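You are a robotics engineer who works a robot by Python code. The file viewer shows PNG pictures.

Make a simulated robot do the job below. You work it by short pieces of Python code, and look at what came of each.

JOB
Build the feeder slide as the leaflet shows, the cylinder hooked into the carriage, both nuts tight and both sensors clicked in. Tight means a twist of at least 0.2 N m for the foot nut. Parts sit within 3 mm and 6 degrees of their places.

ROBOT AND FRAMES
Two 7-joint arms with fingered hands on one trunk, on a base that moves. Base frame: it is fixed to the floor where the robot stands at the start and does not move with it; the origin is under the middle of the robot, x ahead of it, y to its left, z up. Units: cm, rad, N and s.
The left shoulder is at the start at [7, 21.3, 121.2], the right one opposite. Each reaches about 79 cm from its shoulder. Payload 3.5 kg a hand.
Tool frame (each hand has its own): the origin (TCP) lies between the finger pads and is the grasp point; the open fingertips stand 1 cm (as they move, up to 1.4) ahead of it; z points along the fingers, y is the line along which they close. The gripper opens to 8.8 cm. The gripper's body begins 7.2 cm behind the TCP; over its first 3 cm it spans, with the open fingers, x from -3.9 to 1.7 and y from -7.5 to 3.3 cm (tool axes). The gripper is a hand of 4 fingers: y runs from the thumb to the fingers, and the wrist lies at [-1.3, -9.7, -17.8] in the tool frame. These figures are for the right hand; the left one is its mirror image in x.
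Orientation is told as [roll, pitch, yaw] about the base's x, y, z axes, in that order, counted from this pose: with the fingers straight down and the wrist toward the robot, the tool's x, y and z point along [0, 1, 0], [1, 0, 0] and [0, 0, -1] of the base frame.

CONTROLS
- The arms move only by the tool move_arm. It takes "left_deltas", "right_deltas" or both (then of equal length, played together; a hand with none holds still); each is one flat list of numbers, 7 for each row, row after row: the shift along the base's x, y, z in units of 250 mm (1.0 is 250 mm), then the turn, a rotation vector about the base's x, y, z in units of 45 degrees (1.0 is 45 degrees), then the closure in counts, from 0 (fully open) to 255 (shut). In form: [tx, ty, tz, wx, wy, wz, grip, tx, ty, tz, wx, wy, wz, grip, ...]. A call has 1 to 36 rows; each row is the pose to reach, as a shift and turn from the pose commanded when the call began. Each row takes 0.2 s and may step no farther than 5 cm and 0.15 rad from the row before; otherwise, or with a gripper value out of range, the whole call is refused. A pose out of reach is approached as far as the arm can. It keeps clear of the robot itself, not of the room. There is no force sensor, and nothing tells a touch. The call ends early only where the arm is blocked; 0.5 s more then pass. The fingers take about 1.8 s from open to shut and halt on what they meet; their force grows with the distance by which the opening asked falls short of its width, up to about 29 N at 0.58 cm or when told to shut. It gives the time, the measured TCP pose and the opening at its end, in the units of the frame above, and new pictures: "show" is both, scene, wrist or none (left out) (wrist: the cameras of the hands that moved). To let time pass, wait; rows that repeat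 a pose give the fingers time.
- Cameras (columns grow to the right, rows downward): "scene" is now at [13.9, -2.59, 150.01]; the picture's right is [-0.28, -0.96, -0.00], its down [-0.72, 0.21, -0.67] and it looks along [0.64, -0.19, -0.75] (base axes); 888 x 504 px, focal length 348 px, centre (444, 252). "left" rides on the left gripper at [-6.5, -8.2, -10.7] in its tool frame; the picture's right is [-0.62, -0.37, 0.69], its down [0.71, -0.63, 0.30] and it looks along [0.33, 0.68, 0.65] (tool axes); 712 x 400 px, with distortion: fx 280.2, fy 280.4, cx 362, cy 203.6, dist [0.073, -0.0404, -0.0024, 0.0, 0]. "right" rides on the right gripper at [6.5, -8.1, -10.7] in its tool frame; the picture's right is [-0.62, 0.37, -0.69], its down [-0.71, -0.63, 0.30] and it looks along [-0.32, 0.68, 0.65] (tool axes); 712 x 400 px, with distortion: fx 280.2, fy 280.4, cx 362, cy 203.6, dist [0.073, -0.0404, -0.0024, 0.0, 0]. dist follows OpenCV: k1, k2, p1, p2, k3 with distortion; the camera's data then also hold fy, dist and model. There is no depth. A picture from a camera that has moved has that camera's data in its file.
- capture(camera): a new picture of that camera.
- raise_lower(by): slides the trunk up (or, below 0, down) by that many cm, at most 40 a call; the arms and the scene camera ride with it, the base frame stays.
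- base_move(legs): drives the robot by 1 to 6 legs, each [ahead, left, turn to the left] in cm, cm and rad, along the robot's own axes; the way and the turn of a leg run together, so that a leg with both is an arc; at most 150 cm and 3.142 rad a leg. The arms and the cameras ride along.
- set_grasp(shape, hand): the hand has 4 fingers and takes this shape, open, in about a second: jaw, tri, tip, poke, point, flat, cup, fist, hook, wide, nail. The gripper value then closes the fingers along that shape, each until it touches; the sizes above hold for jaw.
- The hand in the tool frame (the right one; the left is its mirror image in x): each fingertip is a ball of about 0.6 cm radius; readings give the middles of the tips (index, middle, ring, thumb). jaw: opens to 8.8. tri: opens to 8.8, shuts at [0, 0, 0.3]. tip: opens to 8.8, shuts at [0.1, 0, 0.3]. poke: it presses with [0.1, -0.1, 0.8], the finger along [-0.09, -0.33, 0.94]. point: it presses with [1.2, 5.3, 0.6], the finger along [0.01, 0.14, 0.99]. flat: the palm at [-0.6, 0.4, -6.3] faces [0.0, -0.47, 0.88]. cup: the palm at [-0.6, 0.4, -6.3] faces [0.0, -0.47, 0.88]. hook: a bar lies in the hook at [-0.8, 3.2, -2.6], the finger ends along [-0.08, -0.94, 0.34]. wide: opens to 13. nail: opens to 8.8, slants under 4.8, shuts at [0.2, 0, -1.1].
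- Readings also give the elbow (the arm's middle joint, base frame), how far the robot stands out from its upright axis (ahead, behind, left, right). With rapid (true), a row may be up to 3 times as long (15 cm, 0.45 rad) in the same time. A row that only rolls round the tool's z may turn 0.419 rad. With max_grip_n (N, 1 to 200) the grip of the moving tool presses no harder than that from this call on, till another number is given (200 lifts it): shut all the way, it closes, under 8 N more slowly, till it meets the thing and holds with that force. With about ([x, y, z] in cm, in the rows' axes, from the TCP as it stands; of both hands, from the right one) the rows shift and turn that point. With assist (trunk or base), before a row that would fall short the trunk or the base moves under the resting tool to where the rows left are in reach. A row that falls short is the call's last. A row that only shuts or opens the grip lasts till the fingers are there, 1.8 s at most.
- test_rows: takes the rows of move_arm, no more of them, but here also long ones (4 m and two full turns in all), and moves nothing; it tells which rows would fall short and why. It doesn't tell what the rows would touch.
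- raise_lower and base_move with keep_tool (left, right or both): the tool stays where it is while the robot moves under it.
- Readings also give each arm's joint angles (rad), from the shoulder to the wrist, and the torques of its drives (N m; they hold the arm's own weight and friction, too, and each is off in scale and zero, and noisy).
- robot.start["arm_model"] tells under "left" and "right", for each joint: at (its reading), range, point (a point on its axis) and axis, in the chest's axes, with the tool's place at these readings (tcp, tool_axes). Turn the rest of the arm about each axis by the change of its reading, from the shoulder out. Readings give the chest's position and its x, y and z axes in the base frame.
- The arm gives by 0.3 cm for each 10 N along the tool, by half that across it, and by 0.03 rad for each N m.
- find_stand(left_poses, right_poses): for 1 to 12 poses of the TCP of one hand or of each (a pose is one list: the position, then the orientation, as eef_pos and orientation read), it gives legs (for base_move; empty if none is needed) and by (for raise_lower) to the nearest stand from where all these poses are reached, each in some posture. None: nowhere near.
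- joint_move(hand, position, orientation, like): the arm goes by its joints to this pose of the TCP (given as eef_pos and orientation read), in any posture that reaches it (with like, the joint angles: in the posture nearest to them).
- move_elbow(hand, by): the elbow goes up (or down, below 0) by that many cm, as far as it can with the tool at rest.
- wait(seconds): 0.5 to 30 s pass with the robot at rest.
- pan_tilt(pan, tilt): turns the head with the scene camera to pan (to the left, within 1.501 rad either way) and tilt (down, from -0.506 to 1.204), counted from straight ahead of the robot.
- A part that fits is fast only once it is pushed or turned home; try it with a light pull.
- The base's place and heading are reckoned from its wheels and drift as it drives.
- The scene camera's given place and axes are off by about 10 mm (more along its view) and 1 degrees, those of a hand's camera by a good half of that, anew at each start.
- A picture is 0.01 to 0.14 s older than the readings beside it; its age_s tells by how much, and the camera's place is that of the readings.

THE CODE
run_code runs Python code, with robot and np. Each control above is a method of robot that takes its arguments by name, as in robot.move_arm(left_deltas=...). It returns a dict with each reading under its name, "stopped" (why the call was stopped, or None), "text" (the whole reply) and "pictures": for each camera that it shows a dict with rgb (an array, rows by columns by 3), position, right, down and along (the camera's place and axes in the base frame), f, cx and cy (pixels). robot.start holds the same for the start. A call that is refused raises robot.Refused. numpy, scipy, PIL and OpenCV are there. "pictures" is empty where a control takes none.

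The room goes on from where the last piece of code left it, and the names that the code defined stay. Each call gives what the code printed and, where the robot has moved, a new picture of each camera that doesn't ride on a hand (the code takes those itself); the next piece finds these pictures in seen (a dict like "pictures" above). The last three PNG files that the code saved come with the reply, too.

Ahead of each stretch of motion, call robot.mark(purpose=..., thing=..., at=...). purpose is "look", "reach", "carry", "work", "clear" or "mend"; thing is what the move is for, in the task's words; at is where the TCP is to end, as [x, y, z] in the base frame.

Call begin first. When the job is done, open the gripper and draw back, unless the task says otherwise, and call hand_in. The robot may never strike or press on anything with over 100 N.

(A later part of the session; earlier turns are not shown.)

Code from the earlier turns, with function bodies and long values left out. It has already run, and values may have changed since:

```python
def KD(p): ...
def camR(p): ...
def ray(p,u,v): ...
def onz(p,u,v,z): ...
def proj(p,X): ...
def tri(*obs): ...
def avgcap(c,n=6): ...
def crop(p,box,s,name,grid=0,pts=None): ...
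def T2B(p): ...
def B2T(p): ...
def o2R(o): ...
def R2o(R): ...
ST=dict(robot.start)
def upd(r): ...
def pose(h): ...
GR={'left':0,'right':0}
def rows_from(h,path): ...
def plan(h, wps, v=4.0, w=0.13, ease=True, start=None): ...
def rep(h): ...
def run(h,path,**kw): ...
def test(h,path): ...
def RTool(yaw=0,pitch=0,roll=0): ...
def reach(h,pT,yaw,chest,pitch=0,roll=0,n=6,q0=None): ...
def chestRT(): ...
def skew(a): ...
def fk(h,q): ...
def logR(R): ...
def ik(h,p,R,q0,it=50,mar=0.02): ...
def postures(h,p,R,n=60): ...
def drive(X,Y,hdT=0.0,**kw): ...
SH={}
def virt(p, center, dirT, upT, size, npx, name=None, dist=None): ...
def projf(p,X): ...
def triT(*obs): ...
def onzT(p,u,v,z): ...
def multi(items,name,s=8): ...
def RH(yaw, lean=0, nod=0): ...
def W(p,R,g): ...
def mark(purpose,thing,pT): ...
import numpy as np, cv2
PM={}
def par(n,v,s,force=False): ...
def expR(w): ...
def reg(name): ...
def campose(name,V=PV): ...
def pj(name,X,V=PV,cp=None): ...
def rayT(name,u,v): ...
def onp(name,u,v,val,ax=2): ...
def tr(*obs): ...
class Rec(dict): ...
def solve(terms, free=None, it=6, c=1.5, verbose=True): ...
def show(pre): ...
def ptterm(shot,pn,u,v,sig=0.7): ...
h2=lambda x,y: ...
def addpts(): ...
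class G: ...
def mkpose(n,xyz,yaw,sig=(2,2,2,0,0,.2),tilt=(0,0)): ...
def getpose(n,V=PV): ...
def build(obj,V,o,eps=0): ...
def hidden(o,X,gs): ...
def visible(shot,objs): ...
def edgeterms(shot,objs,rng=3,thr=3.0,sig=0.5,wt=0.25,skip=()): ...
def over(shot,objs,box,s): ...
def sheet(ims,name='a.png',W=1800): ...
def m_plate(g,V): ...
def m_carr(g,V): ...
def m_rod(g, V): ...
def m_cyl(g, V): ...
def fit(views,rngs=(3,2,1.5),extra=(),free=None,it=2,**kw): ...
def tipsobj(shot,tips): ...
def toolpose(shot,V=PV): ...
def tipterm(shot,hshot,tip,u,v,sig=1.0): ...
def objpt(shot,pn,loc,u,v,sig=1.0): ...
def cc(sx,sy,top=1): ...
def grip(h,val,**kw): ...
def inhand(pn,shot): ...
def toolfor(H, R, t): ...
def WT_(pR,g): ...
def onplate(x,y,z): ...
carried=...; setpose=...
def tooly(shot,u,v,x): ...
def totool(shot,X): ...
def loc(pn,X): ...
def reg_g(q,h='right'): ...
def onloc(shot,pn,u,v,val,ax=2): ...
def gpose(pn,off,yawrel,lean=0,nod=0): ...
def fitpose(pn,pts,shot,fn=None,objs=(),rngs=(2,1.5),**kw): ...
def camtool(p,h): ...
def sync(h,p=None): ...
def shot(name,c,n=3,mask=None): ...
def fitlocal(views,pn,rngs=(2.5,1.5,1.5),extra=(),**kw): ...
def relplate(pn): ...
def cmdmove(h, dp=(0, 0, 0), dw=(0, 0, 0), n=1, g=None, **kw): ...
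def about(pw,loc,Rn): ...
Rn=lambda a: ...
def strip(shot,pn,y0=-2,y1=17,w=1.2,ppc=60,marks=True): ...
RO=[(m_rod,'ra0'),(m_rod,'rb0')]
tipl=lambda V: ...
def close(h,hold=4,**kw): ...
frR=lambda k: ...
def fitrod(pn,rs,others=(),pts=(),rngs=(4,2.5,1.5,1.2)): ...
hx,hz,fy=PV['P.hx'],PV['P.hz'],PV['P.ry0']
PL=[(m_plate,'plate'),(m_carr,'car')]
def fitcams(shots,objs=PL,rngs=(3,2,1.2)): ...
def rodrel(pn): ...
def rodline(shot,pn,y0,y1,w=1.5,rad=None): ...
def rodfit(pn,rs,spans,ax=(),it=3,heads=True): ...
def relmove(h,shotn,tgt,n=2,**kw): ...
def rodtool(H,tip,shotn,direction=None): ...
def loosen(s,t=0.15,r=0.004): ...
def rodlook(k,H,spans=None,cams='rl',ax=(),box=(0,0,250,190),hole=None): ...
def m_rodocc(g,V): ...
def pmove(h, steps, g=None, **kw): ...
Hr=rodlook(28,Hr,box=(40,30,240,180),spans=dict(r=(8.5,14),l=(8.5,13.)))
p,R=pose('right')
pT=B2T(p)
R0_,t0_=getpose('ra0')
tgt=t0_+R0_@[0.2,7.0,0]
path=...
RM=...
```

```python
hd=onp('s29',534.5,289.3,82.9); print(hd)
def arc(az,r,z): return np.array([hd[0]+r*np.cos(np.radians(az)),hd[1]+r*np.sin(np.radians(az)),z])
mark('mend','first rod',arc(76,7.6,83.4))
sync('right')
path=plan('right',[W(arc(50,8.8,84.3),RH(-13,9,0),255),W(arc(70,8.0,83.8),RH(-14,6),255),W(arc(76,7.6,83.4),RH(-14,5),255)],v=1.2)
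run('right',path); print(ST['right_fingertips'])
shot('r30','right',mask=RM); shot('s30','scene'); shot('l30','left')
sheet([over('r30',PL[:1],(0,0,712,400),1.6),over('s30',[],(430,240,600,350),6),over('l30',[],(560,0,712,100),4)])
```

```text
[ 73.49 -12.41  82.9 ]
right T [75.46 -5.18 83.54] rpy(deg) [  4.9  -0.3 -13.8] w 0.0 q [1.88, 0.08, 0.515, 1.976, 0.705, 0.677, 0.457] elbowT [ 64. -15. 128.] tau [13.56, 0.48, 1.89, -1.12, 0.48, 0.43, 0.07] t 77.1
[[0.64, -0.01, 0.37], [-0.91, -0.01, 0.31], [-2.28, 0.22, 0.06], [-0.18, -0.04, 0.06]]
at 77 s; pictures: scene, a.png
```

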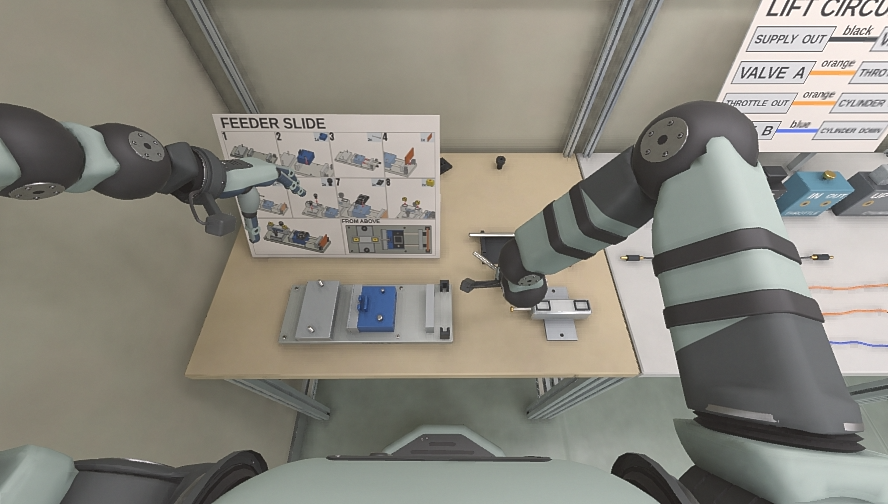

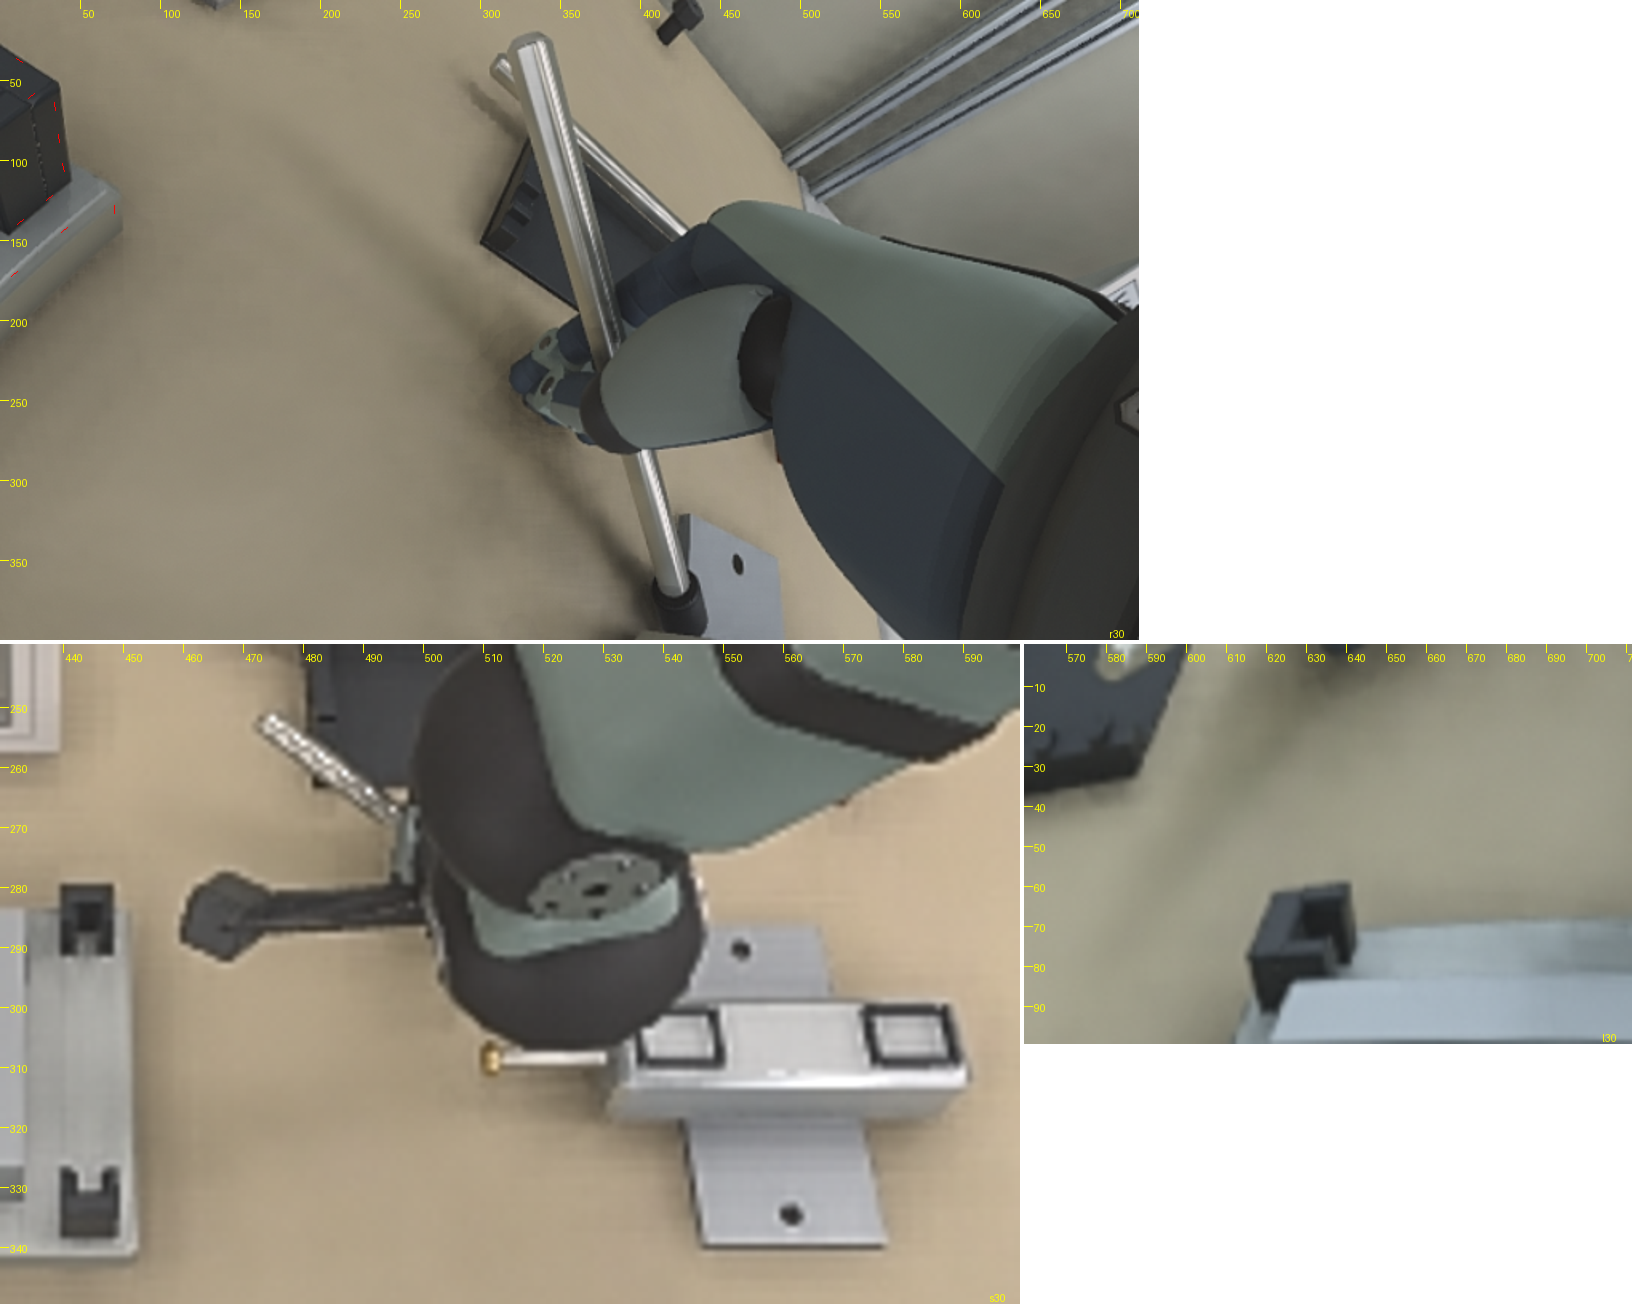

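```python
print(tr(('r30',331,28),('s30',473.5,252)),onp('r30',424,375,83.2))
rows=[]
for yw,dz,g in [(-7,-.1,255),(-14,-.2,255),(-14,-.2,236),(-14,-.2,222),(-14,-.2,208),(-14,-.2,190),(-14,-.2,175)]:
    rows+=list(T2B([-.3*min(1,yw/-14),0,dz])/25)+[0,0,np.radians(yw)/(np.pi/4),g]
upd(robot.move_arm(right_deltas=[float(x) for x in rows])); GR['right']=175; rep('right'); print(ST['right_fingertips'])
shot('r31','right',mask=SH['r19']['mask']); shot('s31','scene'); shot('l31','left')
sheet([over('r31',PL[:1],(0,0,712,400),1.6),over('s31',[],(430,240,600,350),6),over('l31',[],(560,0,712,100),4)])
```

```text
(array([78.59,  0.74, 89.46]), [0.03, 0.03]) [ 71.18 -12.24  83.2 ]
right T [75.03 -5.1  83.18] rpy(deg) [  4.9  -0.3 -27.8] w 2.61 q [1.827, 0.0, 0.6, 1.918, 0.976, 0.576, 0.827] elbowT [ 65. -13. 126.] tau [12.93, 0.23, 2.15, -0.66, 0.53, 0.51, 0.05] t 79.9
[[0.51, 1.89, 0.27], [-0.99, 1.94, 0.33], [-2.33, 1.97, -0.04], [0.04, -2.06, 0.28]]
at 80 s; pictures: scene, a.png
```

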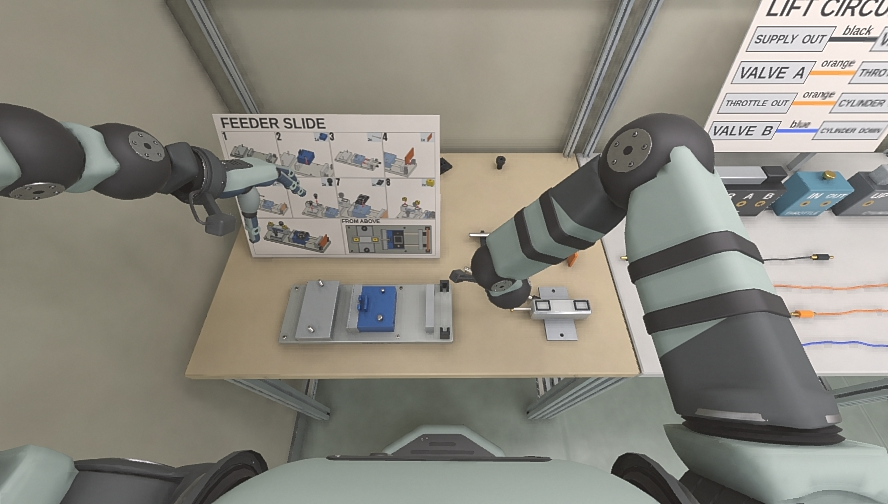

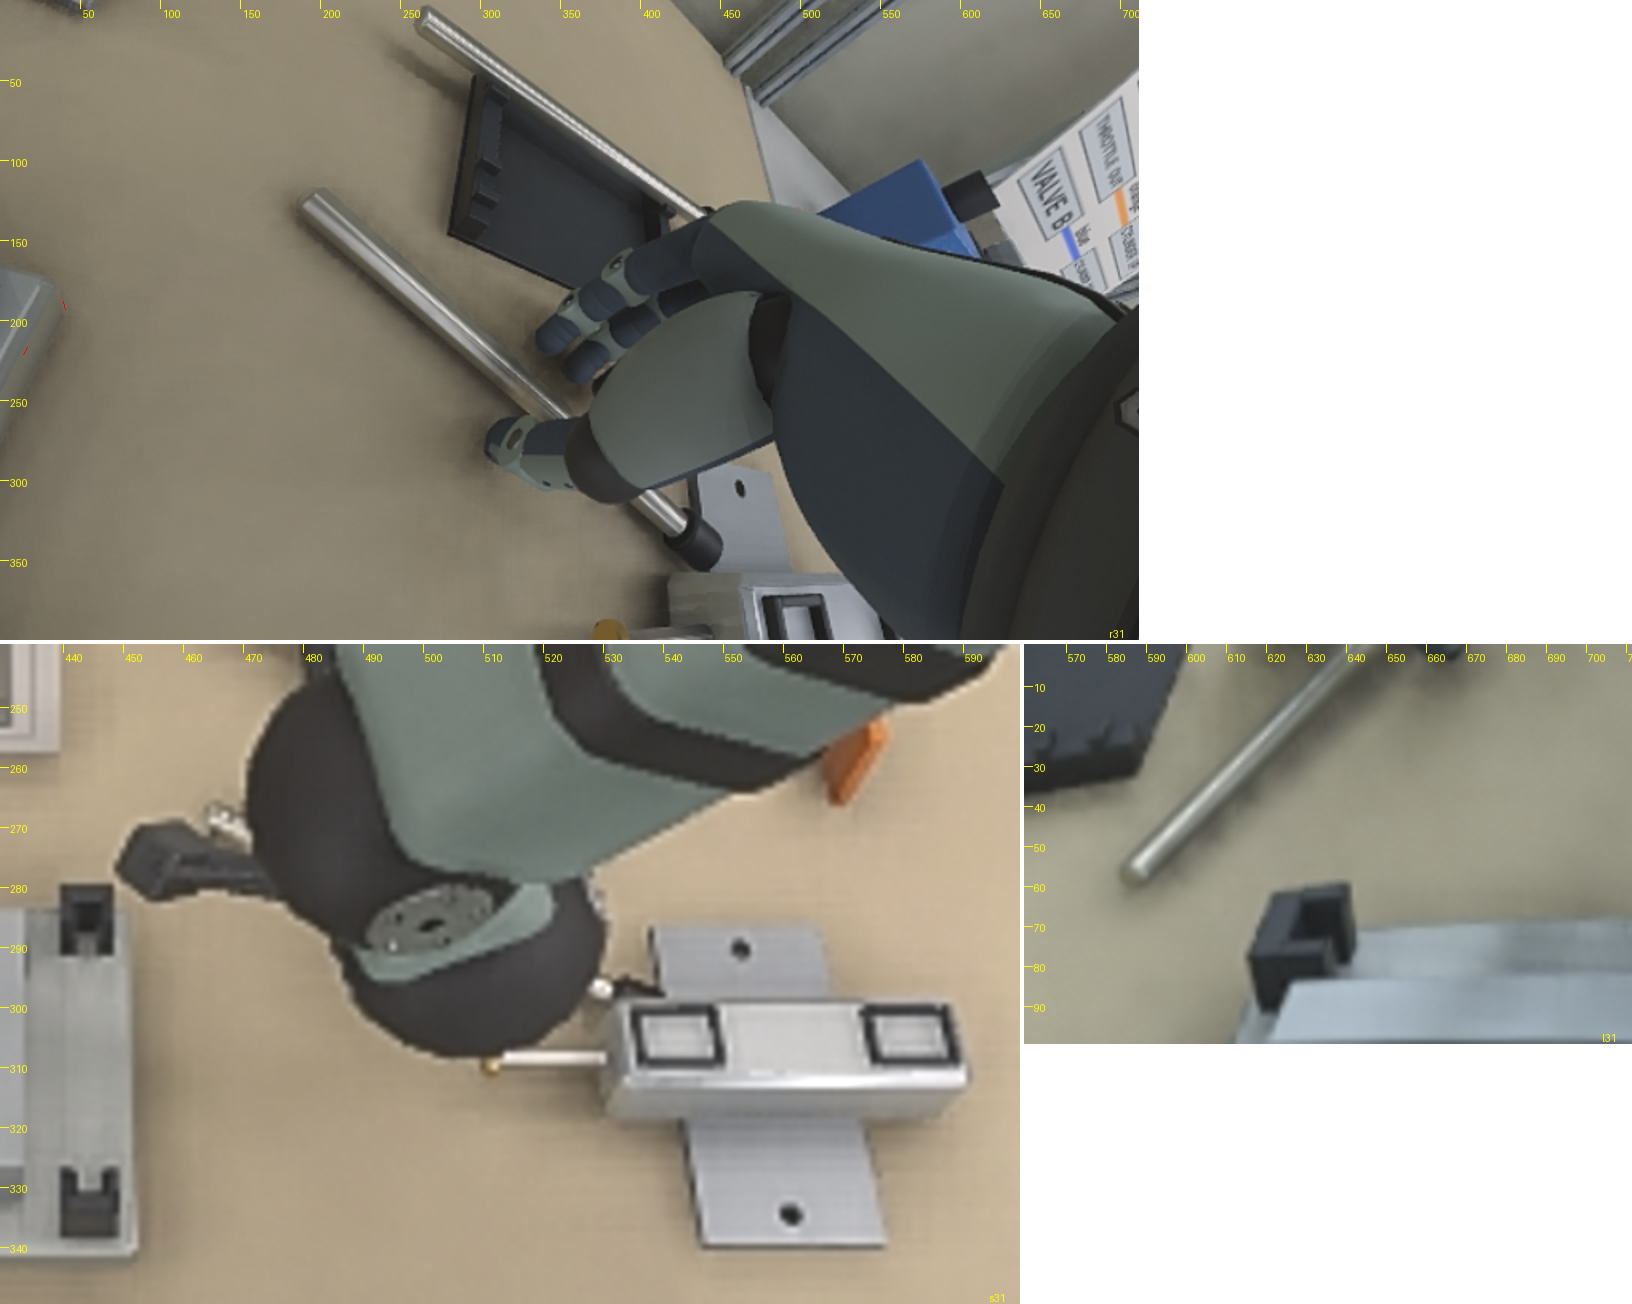

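```python
ZT=82.08
a_=onp('r31',428,332,ZT+.78); b_=onp('r31',196,126,ZT+.49); print(a_,b_,np.linalg.norm(a_-b_))
mkpose('ra31',a_,np.arctan2(b_[1]-a_[1],b_[0]-a_[0])-np.pi/2,(.5,.5,.06,.002,0,.1),tilt=(-0.0185,0)); PM['ra31.z']=ZT+.78
rodfit('ra31','r31',dict(r31=(8.5,15.2),l31=(9,15.2)),ax=[('l31',15.7,586.5,57),('r31',15.7,196,126)])
gp=gpose('ra31',[0,6.5,0],0,5,0); gp[0][2]=82.94; print(gp[0],toolpose('r31')[1])
mark('mend','first rod',gp[0])
relmove('right','r31',gp,n=2,g=190)
shot('r32','right',mask=SH['r19']['mask']); print(toolpose('r32')[1],ST['right_fingertips'])
sheet([over('r32',[(m_rod,'ra31')],(160,90,480,380),2.7)])
```

```text
[ 71.42 -11.74  82.86] [78.87  2.28 82.57] 15.879137256160993
{'r31': [0.08, -0.06, -0.01, 0.03, 0.59], 'l31': [0.04, 0.04, -0.16, -0.16, 0.63]} [array([-2.2,  1.6]), array([-0.3,  0.4]), array([ 0.6, -2.2]), array([4.7, 4.5])]
ra31.x=71.54(0.02) ra31.y=-11.59(0.03) ra31.z=82.78(0.03) ra31.rx=-0.0179(0.0020) ra31.ry=0.0000(0.0000) ra31.a=-0.4879(0.0020)
axis in tool [0.9947 0.0026 0.1026] shoulder [-7.56 -0.1  -0.14] tip [ 8.05 -0.06  1.47]
shoulder [  3.14 -33.1   -0.75] tip [ 10.65 -19.31  -1.04]
[74.58550568 -5.84725709 82.94      ] [75.14801576 -4.95669464 83.28233385]
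right T [74.54 -5.96 82.98] rpy(deg) [  5.1  -0.3 -28.2] w 2.29 q [1.826, 0.021, 0.583, 1.941, 0.963, 0.602, 0.834] elbowT [ 65. -13. 126.] tau [11.77, 0.63, 1.62, 0.71, 0.35, 0.03, -0.07] t 80.7
[74.53693749 -5.95844288 82.97901763] [[0.45, 1.75, 0.3], [-0.83, 1.69, 0.32], [-2.3, 1.8, 0.02], [-0.02, -1.88, 0.32]]
at 81 s; pictures: scene, a.png
```

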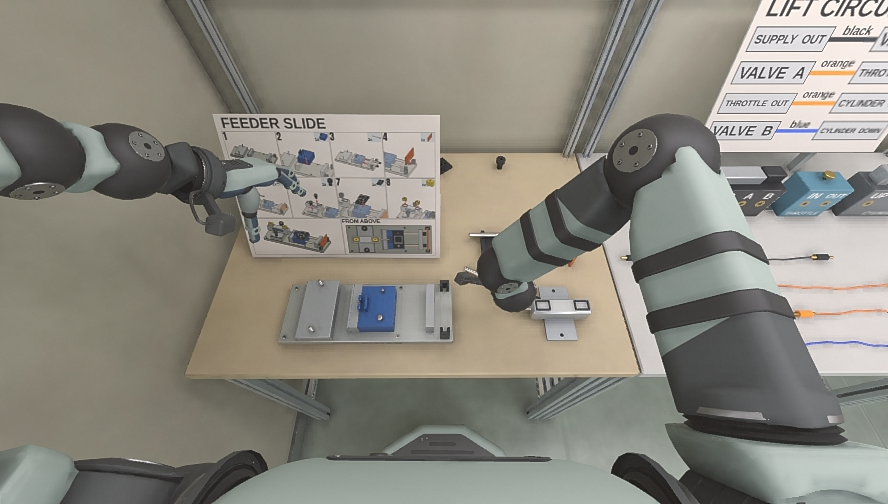

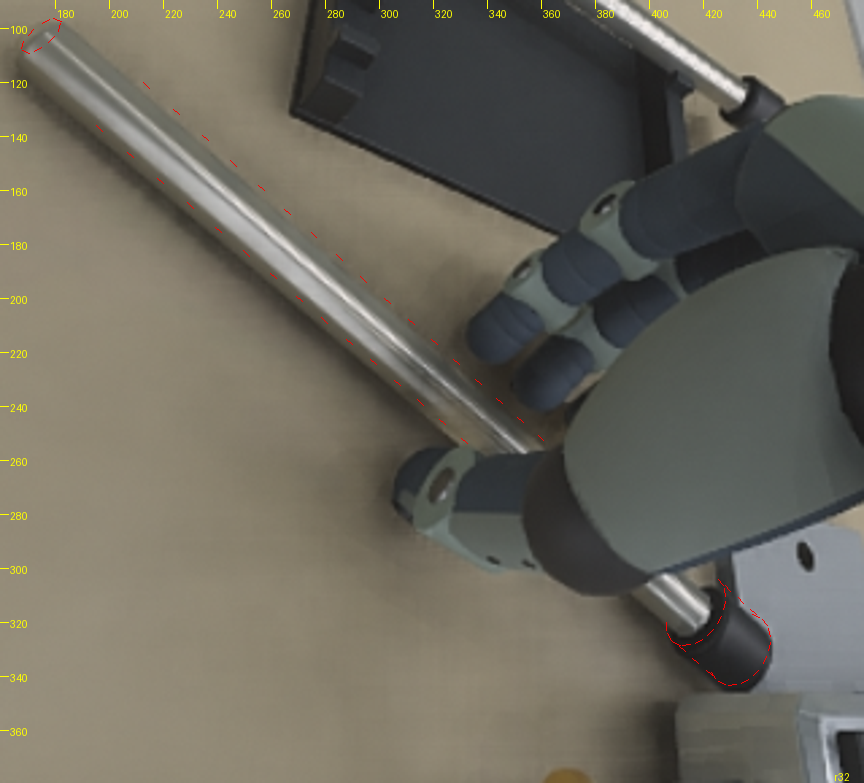

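```python
r=upd(robot.move_arm(right_deltas=[0,0,0,0,0,0,236]*3,max_grip_n=7)); GR['right']=236; rep('right'); print(ST['right_fingertips'])
shot('r33','right',mask=RM)
sheet([over('r33',[(m_rod,'ra31')],(160,90,480,380),2.7)])
```

```text
right T [74.61 -6.1  83.11] rpy(deg) [  5.2  -0.1 -28.1] w 1.14 q [1.824, 0.021, 0.583, 1.943, 0.963, 0.6, 0.834] elbowT [ 65. -13. 126.] tau [12.61, 0.37, 2.36, 0.32, 0.18, 0.23, 0.01] t 81.8
[[0.51, 0.83, 0.32], [-0.87, 0.99, 0.21], [-2.28, 0.95, 0.05], [0.21, -0.96, 0.22]]
at 82 s; pictures: scene, a.png
```

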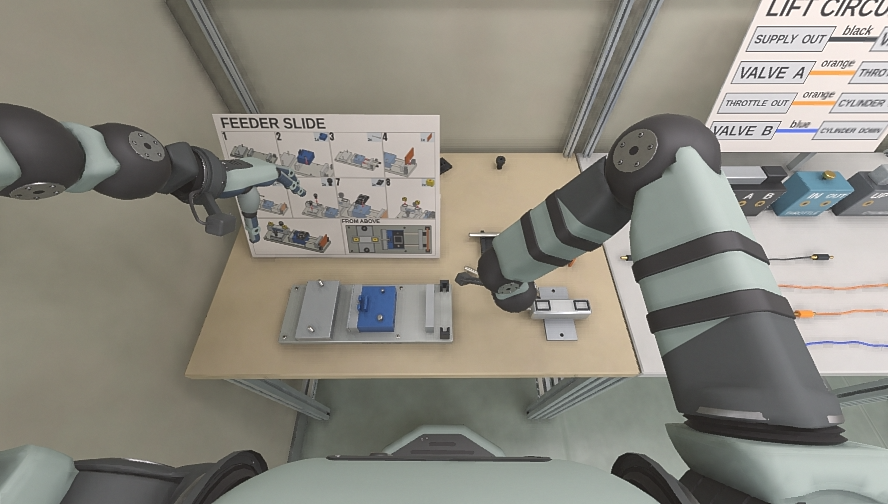

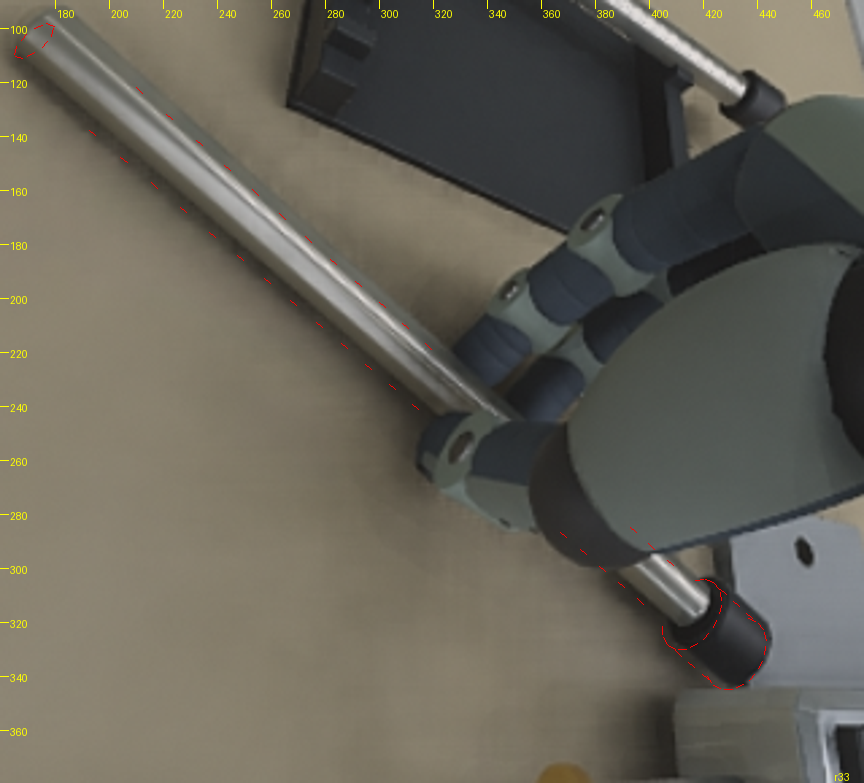

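```python
r=upd(robot.move_arm(right_deltas=[0,0,0,0,0,0,246]*3)); GR['right']=246; rep('right'); print(ST['right_fingertips'])
shot('r34','right',mask=RM)
pmove('right',[[0,0,.6],[0,0,1.2],[0,0,1.8]]); print(ST['right_fingertips'])
shot('r35','right',mask=RM); shot('l35','left')
carried('ra35',inhand('ra31','r33'),'r35',sig=(1,.15,1,.1,0,.1))
sheet([over('r34',[(m_rod,'ra31')],(160,80,480,380),2.7),over('r35',[(m_rod,'ra35')],(160,80,480,380),2.7)])
```

```text
right T [74.61 -6.09 83.12] rpy(deg) [  5.3  -0.1 -28.1] w 0.98 q [1.826, 0.021, 0.583, 1.943, 0.962, 0.6, 0.834] elbowT [ 65. -13. 126.] tau [11.9, 0.35, 2.22, -0.09, 0.31, 0.22, 0.05] t 82.5
[[0.51, 0.83, 0.32], [-0.87, 0.99, 0.21], [-2.33, 0.89, 0.01], [-0.04, -1.01, 0.22]]
right T [74.56 -5.89 84.65] rpy(deg) [  5.2  -0.1 -28.2] w 0.81 q [1.878, 0.033, 0.602, 1.986, 0.979, 0.576, 0.846] elbowT [ 64. -14. 128.] tau [12.8, 0.55, 2.17, -0.72, 0.45, 0.42, 0.0] t 83.6
[[0.49, 0.53, 0.22], [-0.85, 0.81, 0.18], [-2.27, 0.67, 0.03], [0.01, -0.45, -0.05]]
at 84 s; pictures: scene, a.png
```

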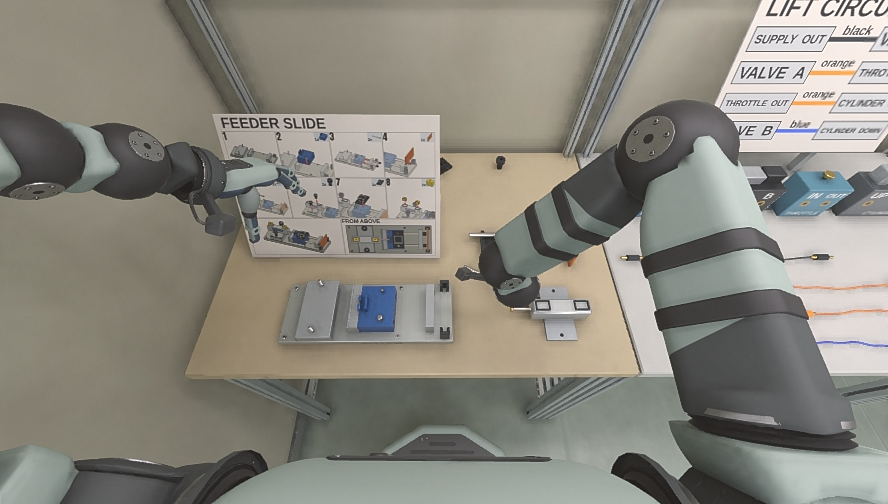

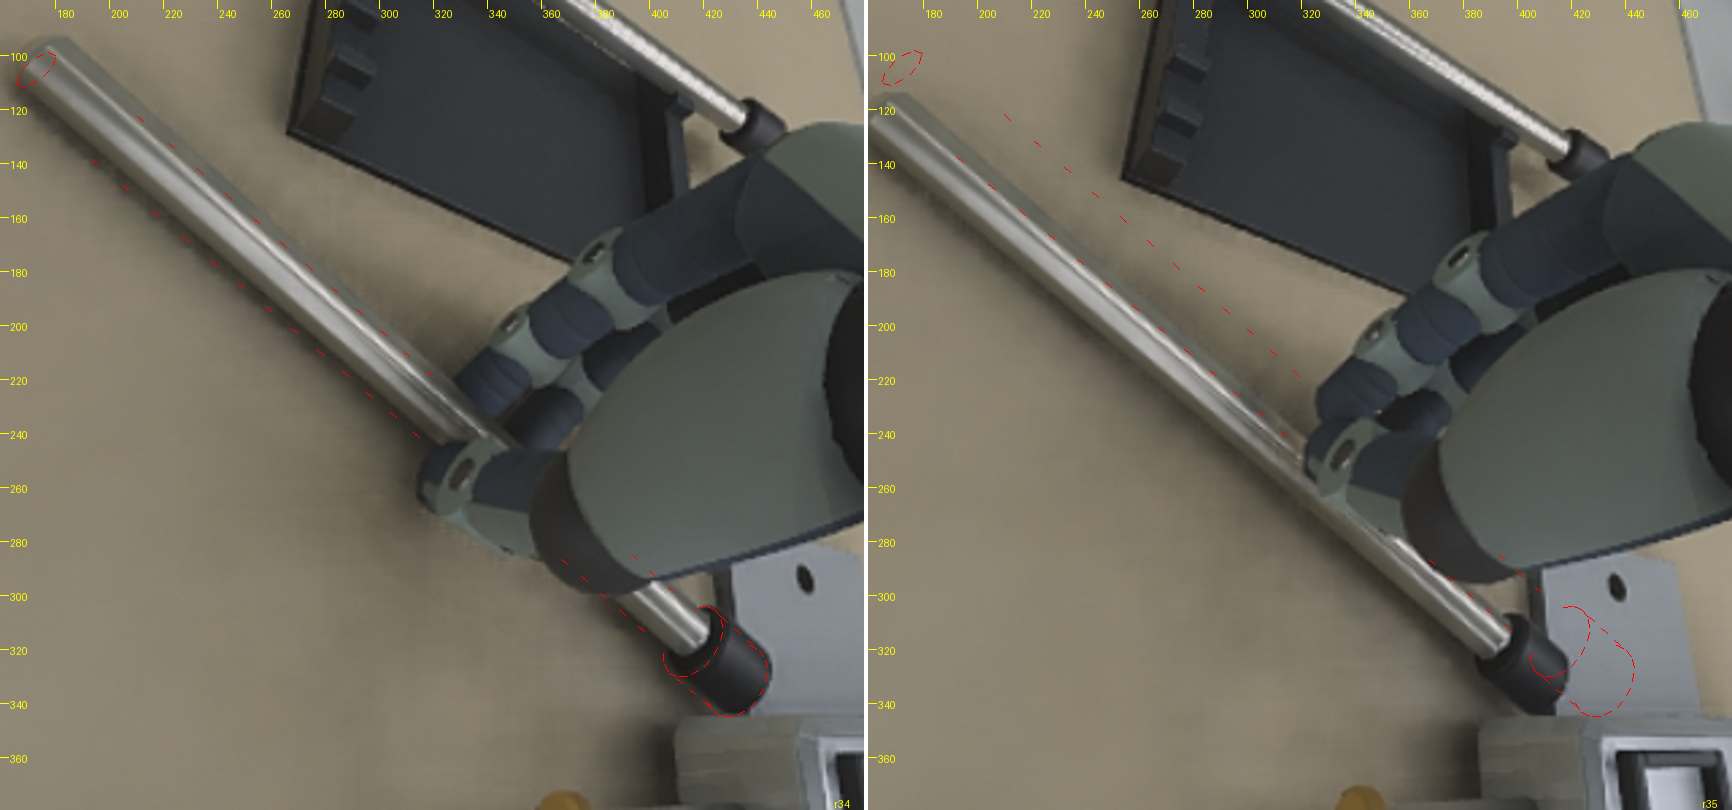

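```python
upd(robot.set_grasp(shape='nail',hand='right')); GR['right']=0; print(ST['right_fingertips'])
shot('r36','right')
grip('right',196,max_grip_n=200)
shot('r37','right',mask=RM); shot('l37','left')
sheet([over('r36',[tipsobj('r36',SH['r36']['tips'])],(140,80,520,400),2.3),over('r37',[(m_rod,'ra31'),tipsobj('r37',SH['r37']['tips'])],(140,80,520,400),2.3),over('r37',[],(300,170,420,310),6),over('l37',[],(560,0,712,100),4)])
```

```text
[[0.06, 4.89, 0.24], [-0.7, -0.32, -3.75], [-2.11, -0.75, -4.34], [-0.02, -4.83, 0.23]]
right T [74.54 -6.01 84.67] rpy(deg) [  5.4  -0.1 -28.2] w 2.03 q [1.876, 0.031, 0.602, 1.984, 0.979, 0.576, 0.846] elbowT [ 64. -14. 128.] tau [12.88, 0.3, 2.27, -0.48, 0.55, 0.47, 0.06] t 86.6
[[0.16, 1.64, -1.05], [-0.7, -0.25, -3.9], [-2.11, -0.6, -4.62], [0.22, -1.66, -1.27]] None
at 87 s; pictures: scene, a.png
```

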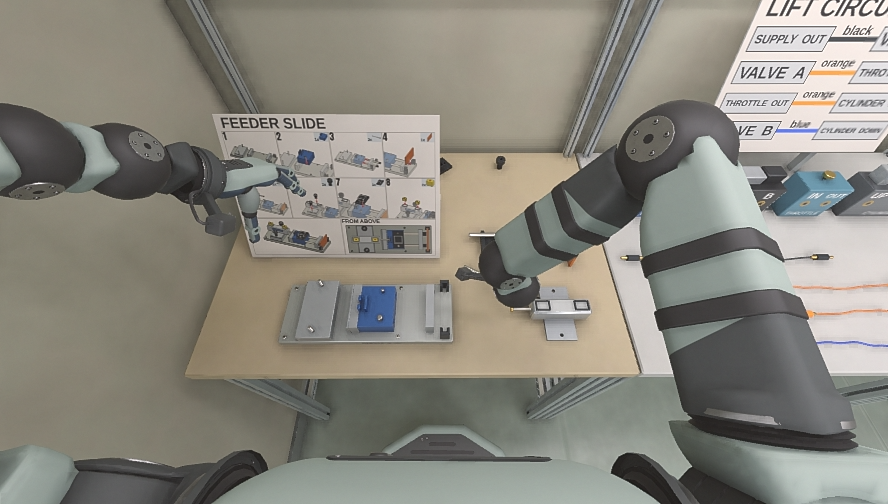

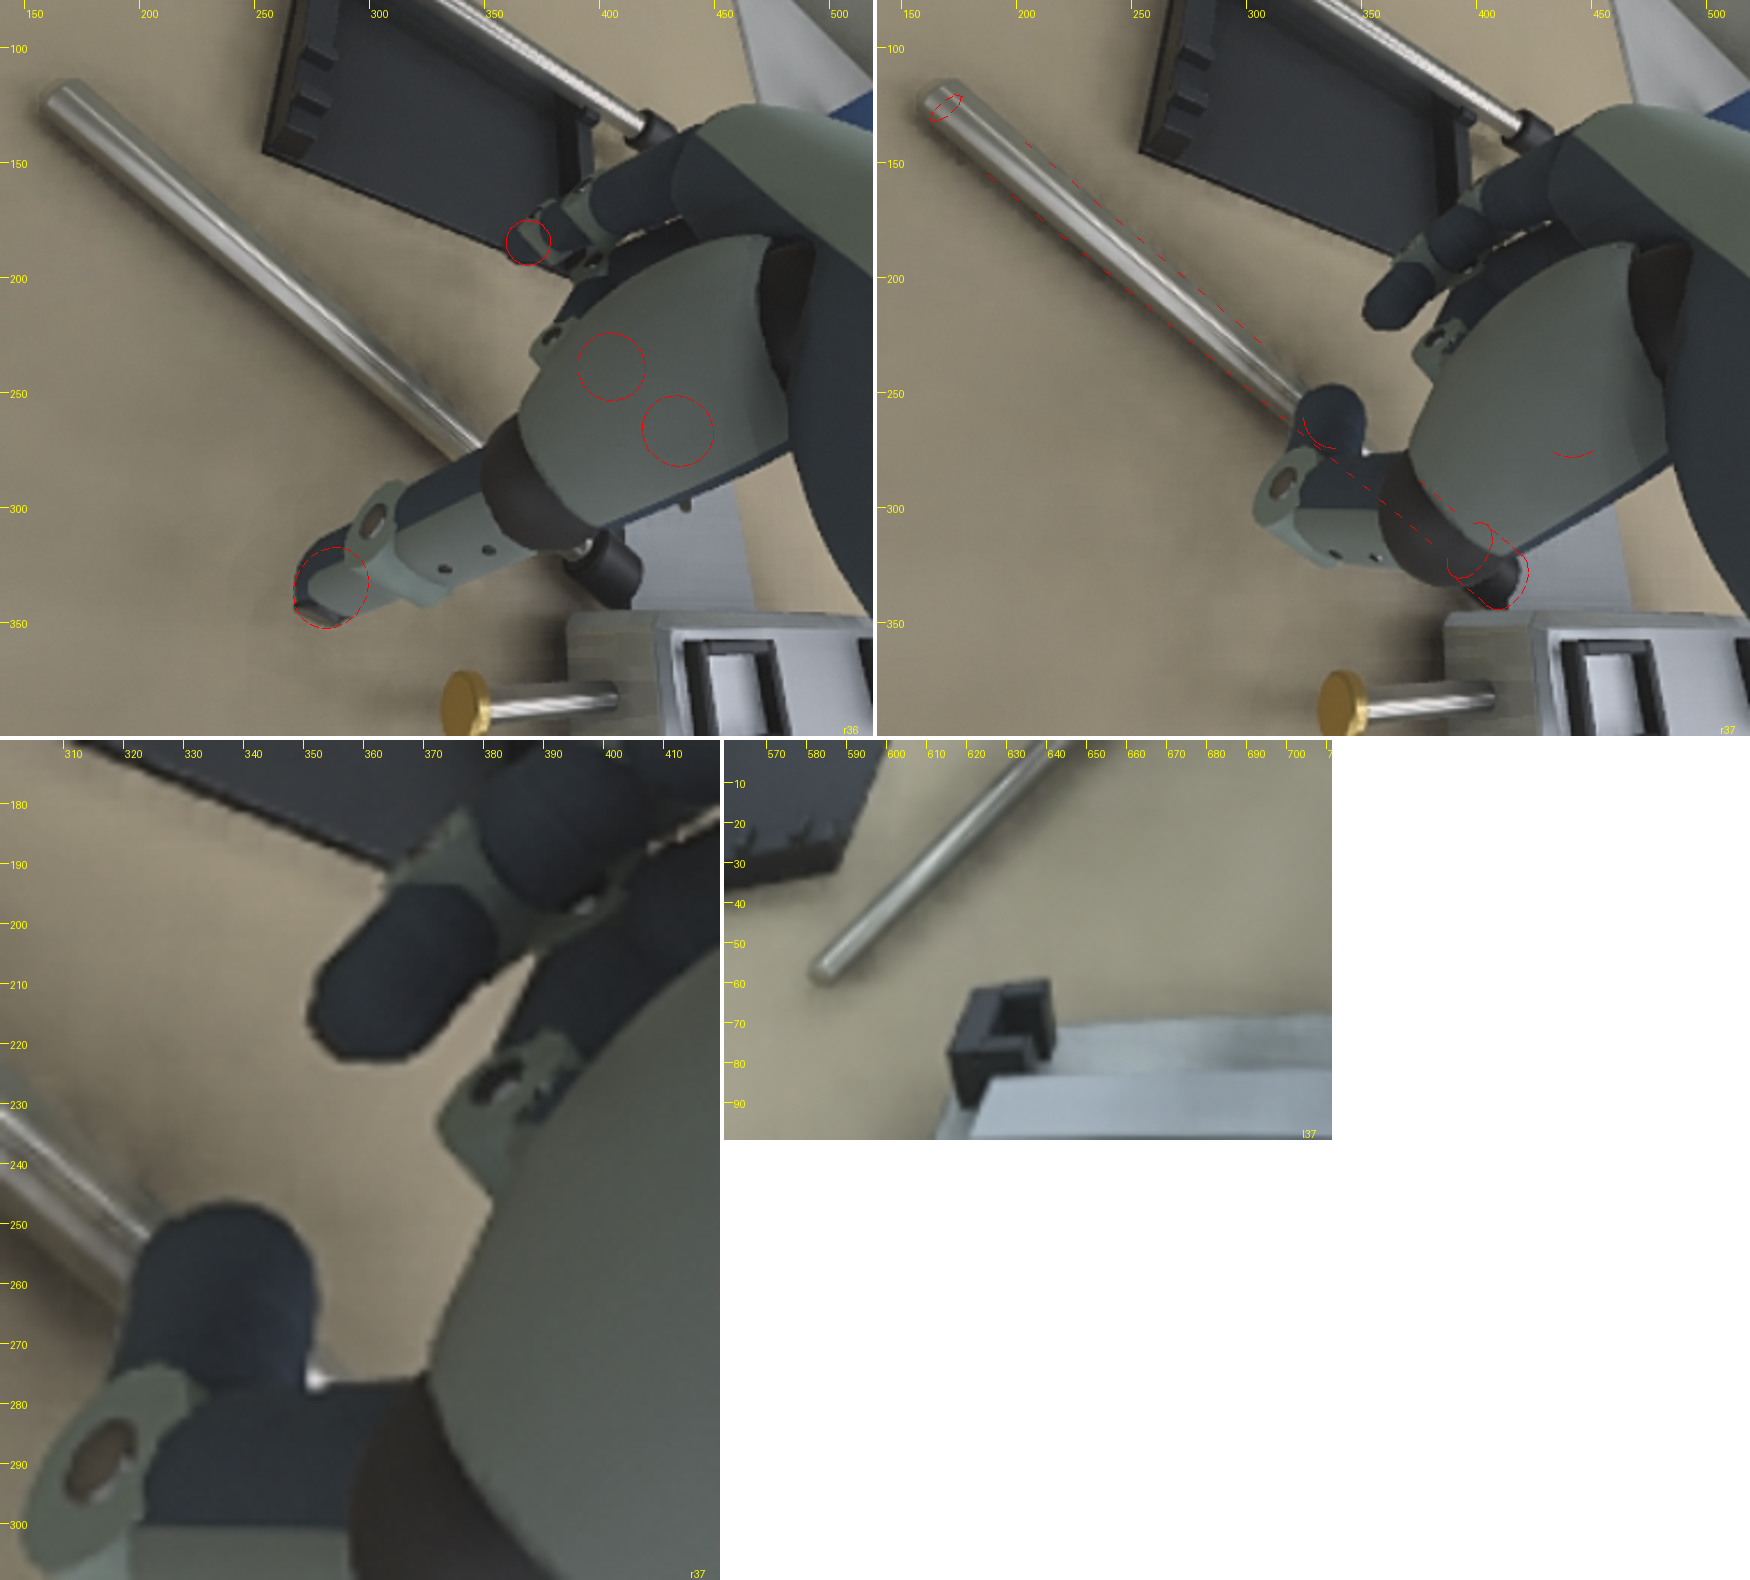

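```python
SH['r36']['mask']=[[(262,330),(345,270),(360,180),(445,122),(712,185),(712,400),(590,400),(480,285),(395,312),(375,322),(280,356)]]
setpose('ra36',*getpose('ra31'),sig=(.5,.5,.05,.002,0,.1)); PM['ra36.z']=ZT+.75; PM['ra36.rx']=-.0185
rodfit('ra36','r36',dict(r36=(7.5,15.2),l37=(9,15.2)),ax=[('l37',15.7,583.5,57)])
gp=gpose('ra36',[0,6.25-.19,0],0,-1,0); gp[0][2]=81.5; print(gp[0],toolpose('r37')[1])
mark('reach','first rod',gp[0])
Rt,ot=toolpose('r37'); d=gp[0]-ot; w_=logR(gp[1]@Rt.T); rows=[]
for f,fz in [(.7,.35),(1,.7),(1,.9),(1,1)]: rows+=list(T2B(d*[f,f,fz])/25)+list(T2B(w_*f)/(np.pi/4))+[196]
upd(robot.move_arm(right_deltas=[float(x) for x in rows])); rep('right'); print(ST['right_fingertips'])
shot('r38','right'); print(toolpose('r38')[1])
sheet([over('r38',[(m_rod,'ra36')],(160,80,480,380),2.7)])
```

```text
{'r36': [0.16, 0.18, -0.04, -0.02, 0.66], 'l37': [0.32, 0.32, 0.17, 0.27, 0.69]} [array([1. , 3.8]), array([2.3, 1. ]), array([-5. , -7.6])]
ra36.x=71.50(0.02) ra36.y=-11.28(0.06) ra36.z=82.84(0.05) ra36.rx=-0.0171(0.0020) ra36.ry=-0.0000(0.0000) ra36.a=-0.4798(0.0020)
axis in tool [ 0.9941 -0.0132  0.1075] shoulder [-6.35 -0.14  1.23] tip [ 9.26 -0.35  2.91]
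shoulder [  3.11 -32.79  -0.69] tip [ 10.51 -18.95  -0.96]
[74.30118202 -5.90868683 81.5       ] [74.56727038 -5.87967515 84.63796568]
right T [74.31 -6.05 81.61] rpy(deg) [ -1.1  -0.1 -27.2] w 2.01 q [1.785, -0.056, 0.576, 1.859, 1.014, 0.508, 0.805] elbowT [ 64. -11. 125.] tau [13.33, 0.26, 1.98, -0.22, 0.58, 0.38, 0.11] t 87.7
[[0.16, 1.64, -1.05], [-0.7, -0.25, -3.9], [-2.11, -0.6, -4.62], [0.22, -1.66, -1.27]]
[74.33789362 -5.8535609  81.35977361]
at 88 s; pictures: scene, a.png
```

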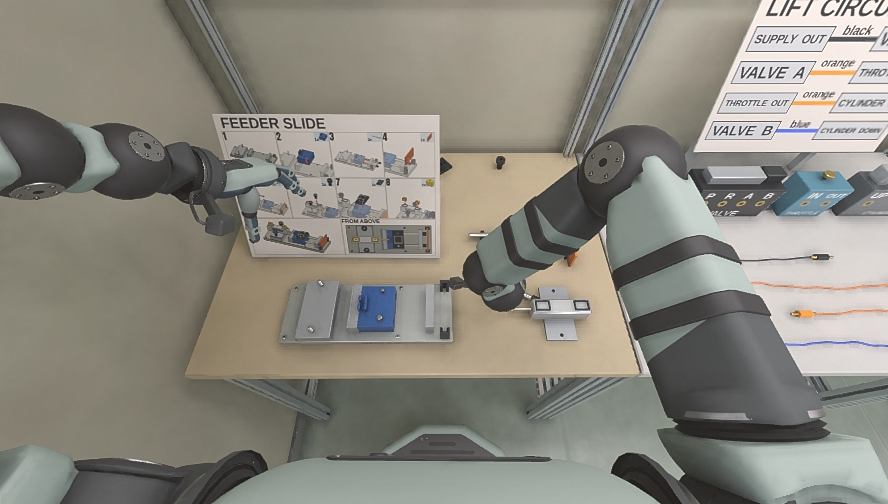

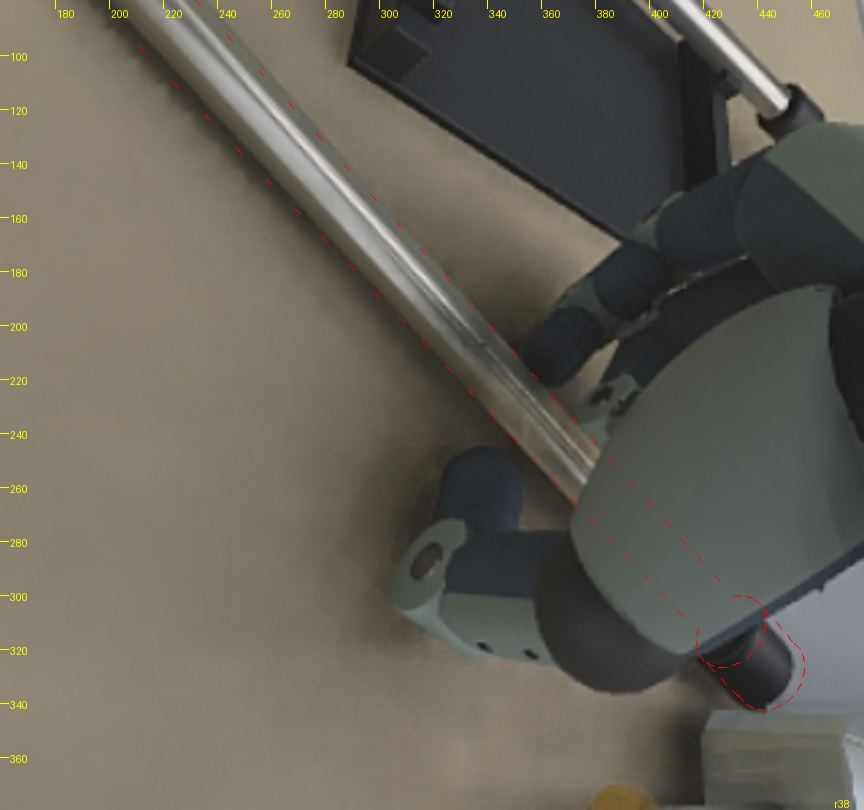

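```python
rows=list(T2B([0,0,-.06])/25)+[0,0,0,196]+(list(T2B([0,0,-.06])/25)+[0,0,0,255])*3
upd(robot.move_arm(right_deltas=[float(x) for x in rows],max_grip_n=5)); GR['right']=255; rep('right'); print(ST['right_fingertips'])
shot('r39','right')
sheet([over('r39',[(m_rod,'ra36')],(160,40,480,380),2.7),over('r39',[],(310,180,410,300),7)])
```

```text
right T [74.39 -6.05 81.56] rpy(deg) [ -1.   -0.1 -27.2] w 0.67 q [1.784, -0.056, 0.574, 1.857, 1.012, 0.51, 0.803] elbowT [ 64. -11. 125.] tau [13.13, 0.2, 2.28, -0.9, 0.53, 0.46, 0.03] t 89.7
[[0.28, 0.74, -1.06], [-0.71, -0.32, -4.6], [-2.12, -0.66, -5.2], [0.18, -1.09, -1.17]]
at 90 s; pictures: scene, a.png
```

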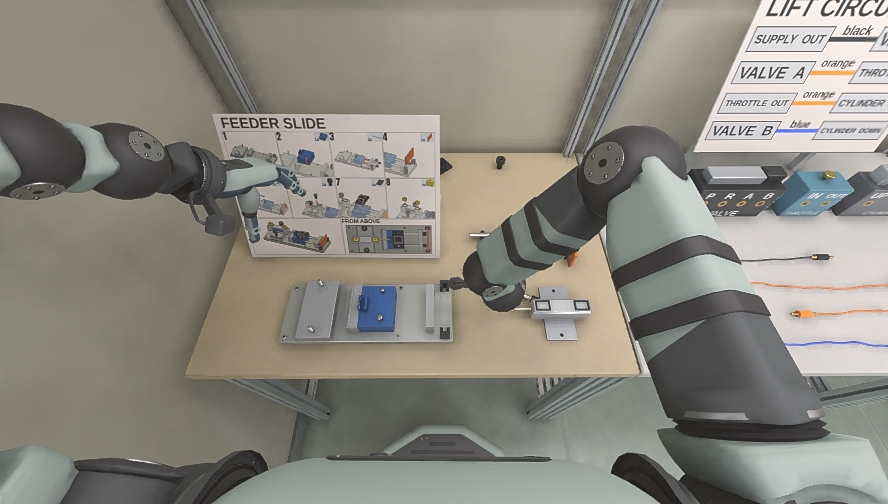

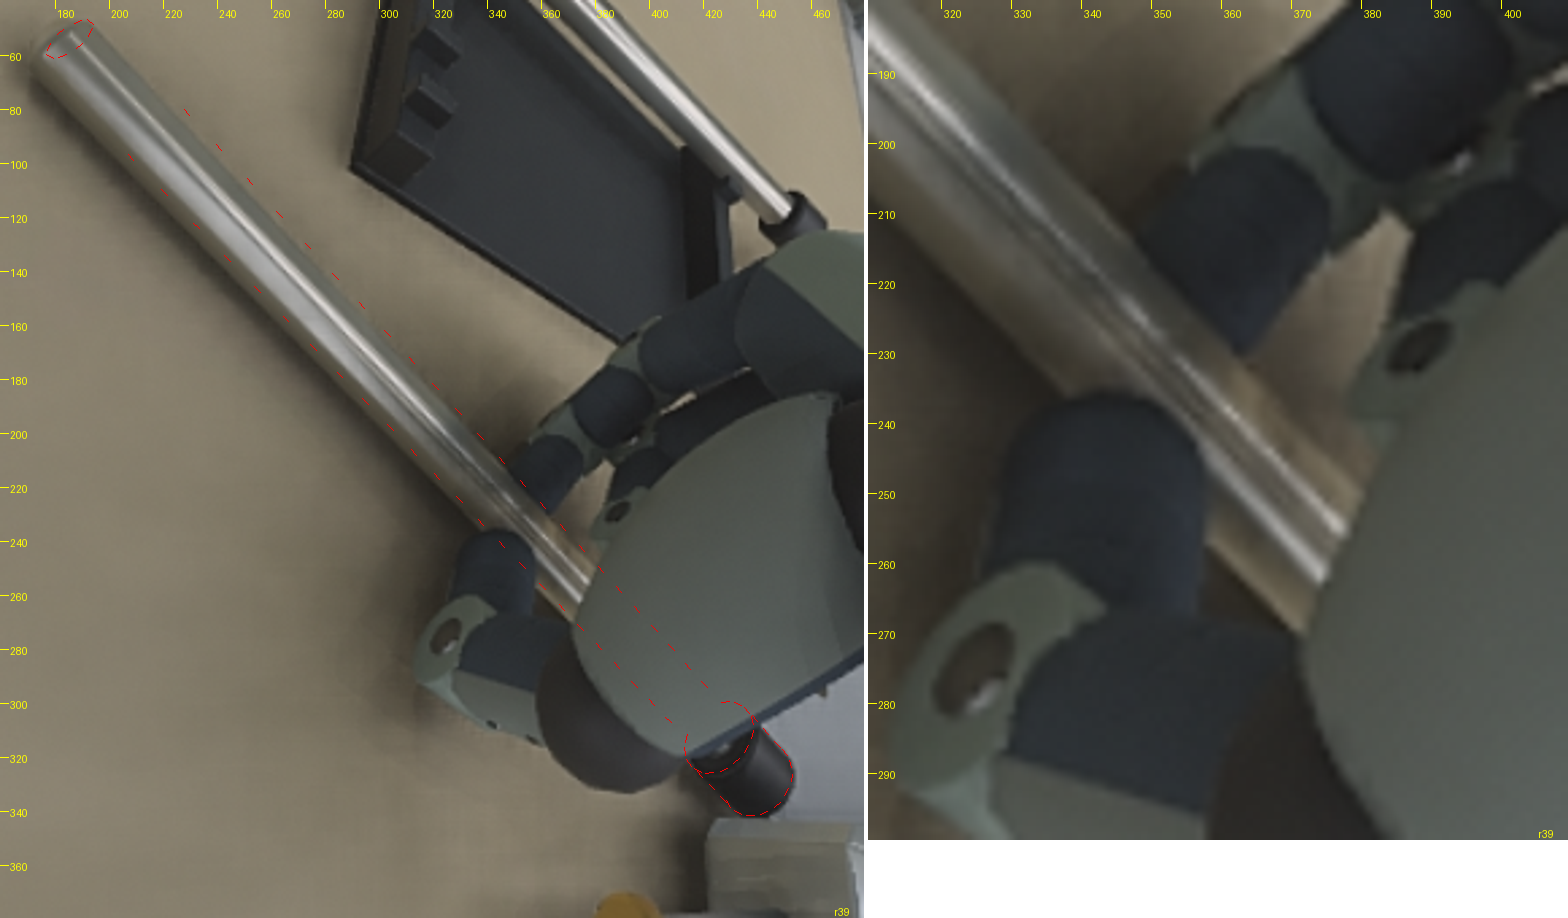

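```python
NM=[[(308,280),(325,235),(345,205),(385,165),(445,122),(712,185),(712,400),(590,400),(480,285),(415,322),(390,338),(355,320),(310,298)]]
mark('carry','first rod',[71,-2,84])
pmove('right',[[0,0,.6],[0,0,1.2],[0,0,1.8],[0,0,1.8]]); print(ST['right_fingertips'])
shot('r40','right',mask=NM); shot('l40','left')
carried('ra40',inhand('ra36','r39'),'r40',sig=(1,.15,1,.1,0,.1))
sheet([over('r40',[(m_rod,'ra40')],(120,20,480,380),2.7),over('r40',[],(310,180,410,300),7),over('l40',[(m_rod,'ra40')],(560,0,712,100),4)])
```

```text
right T [74.36 -6.01 83.2 ] rpy(deg) [ -1.   -0.1 -27.3] w 0.62 q [1.836, -0.044, 0.595, 1.906, 1.026, 0.487, 0.813] elbowT [ 64. -11. 127.] tau [13.52, 0.7, 2.43, -1.05, 0.67, 0.37, 0.01] t 90.7
[[0.26, 0.78, -1.12], [-0.68, -0.21, -4.81], [-2.15, -0.5, -5.34], [0.18, -1.09, -1.17]]
at 91 s; pictures: scene, a.png
```

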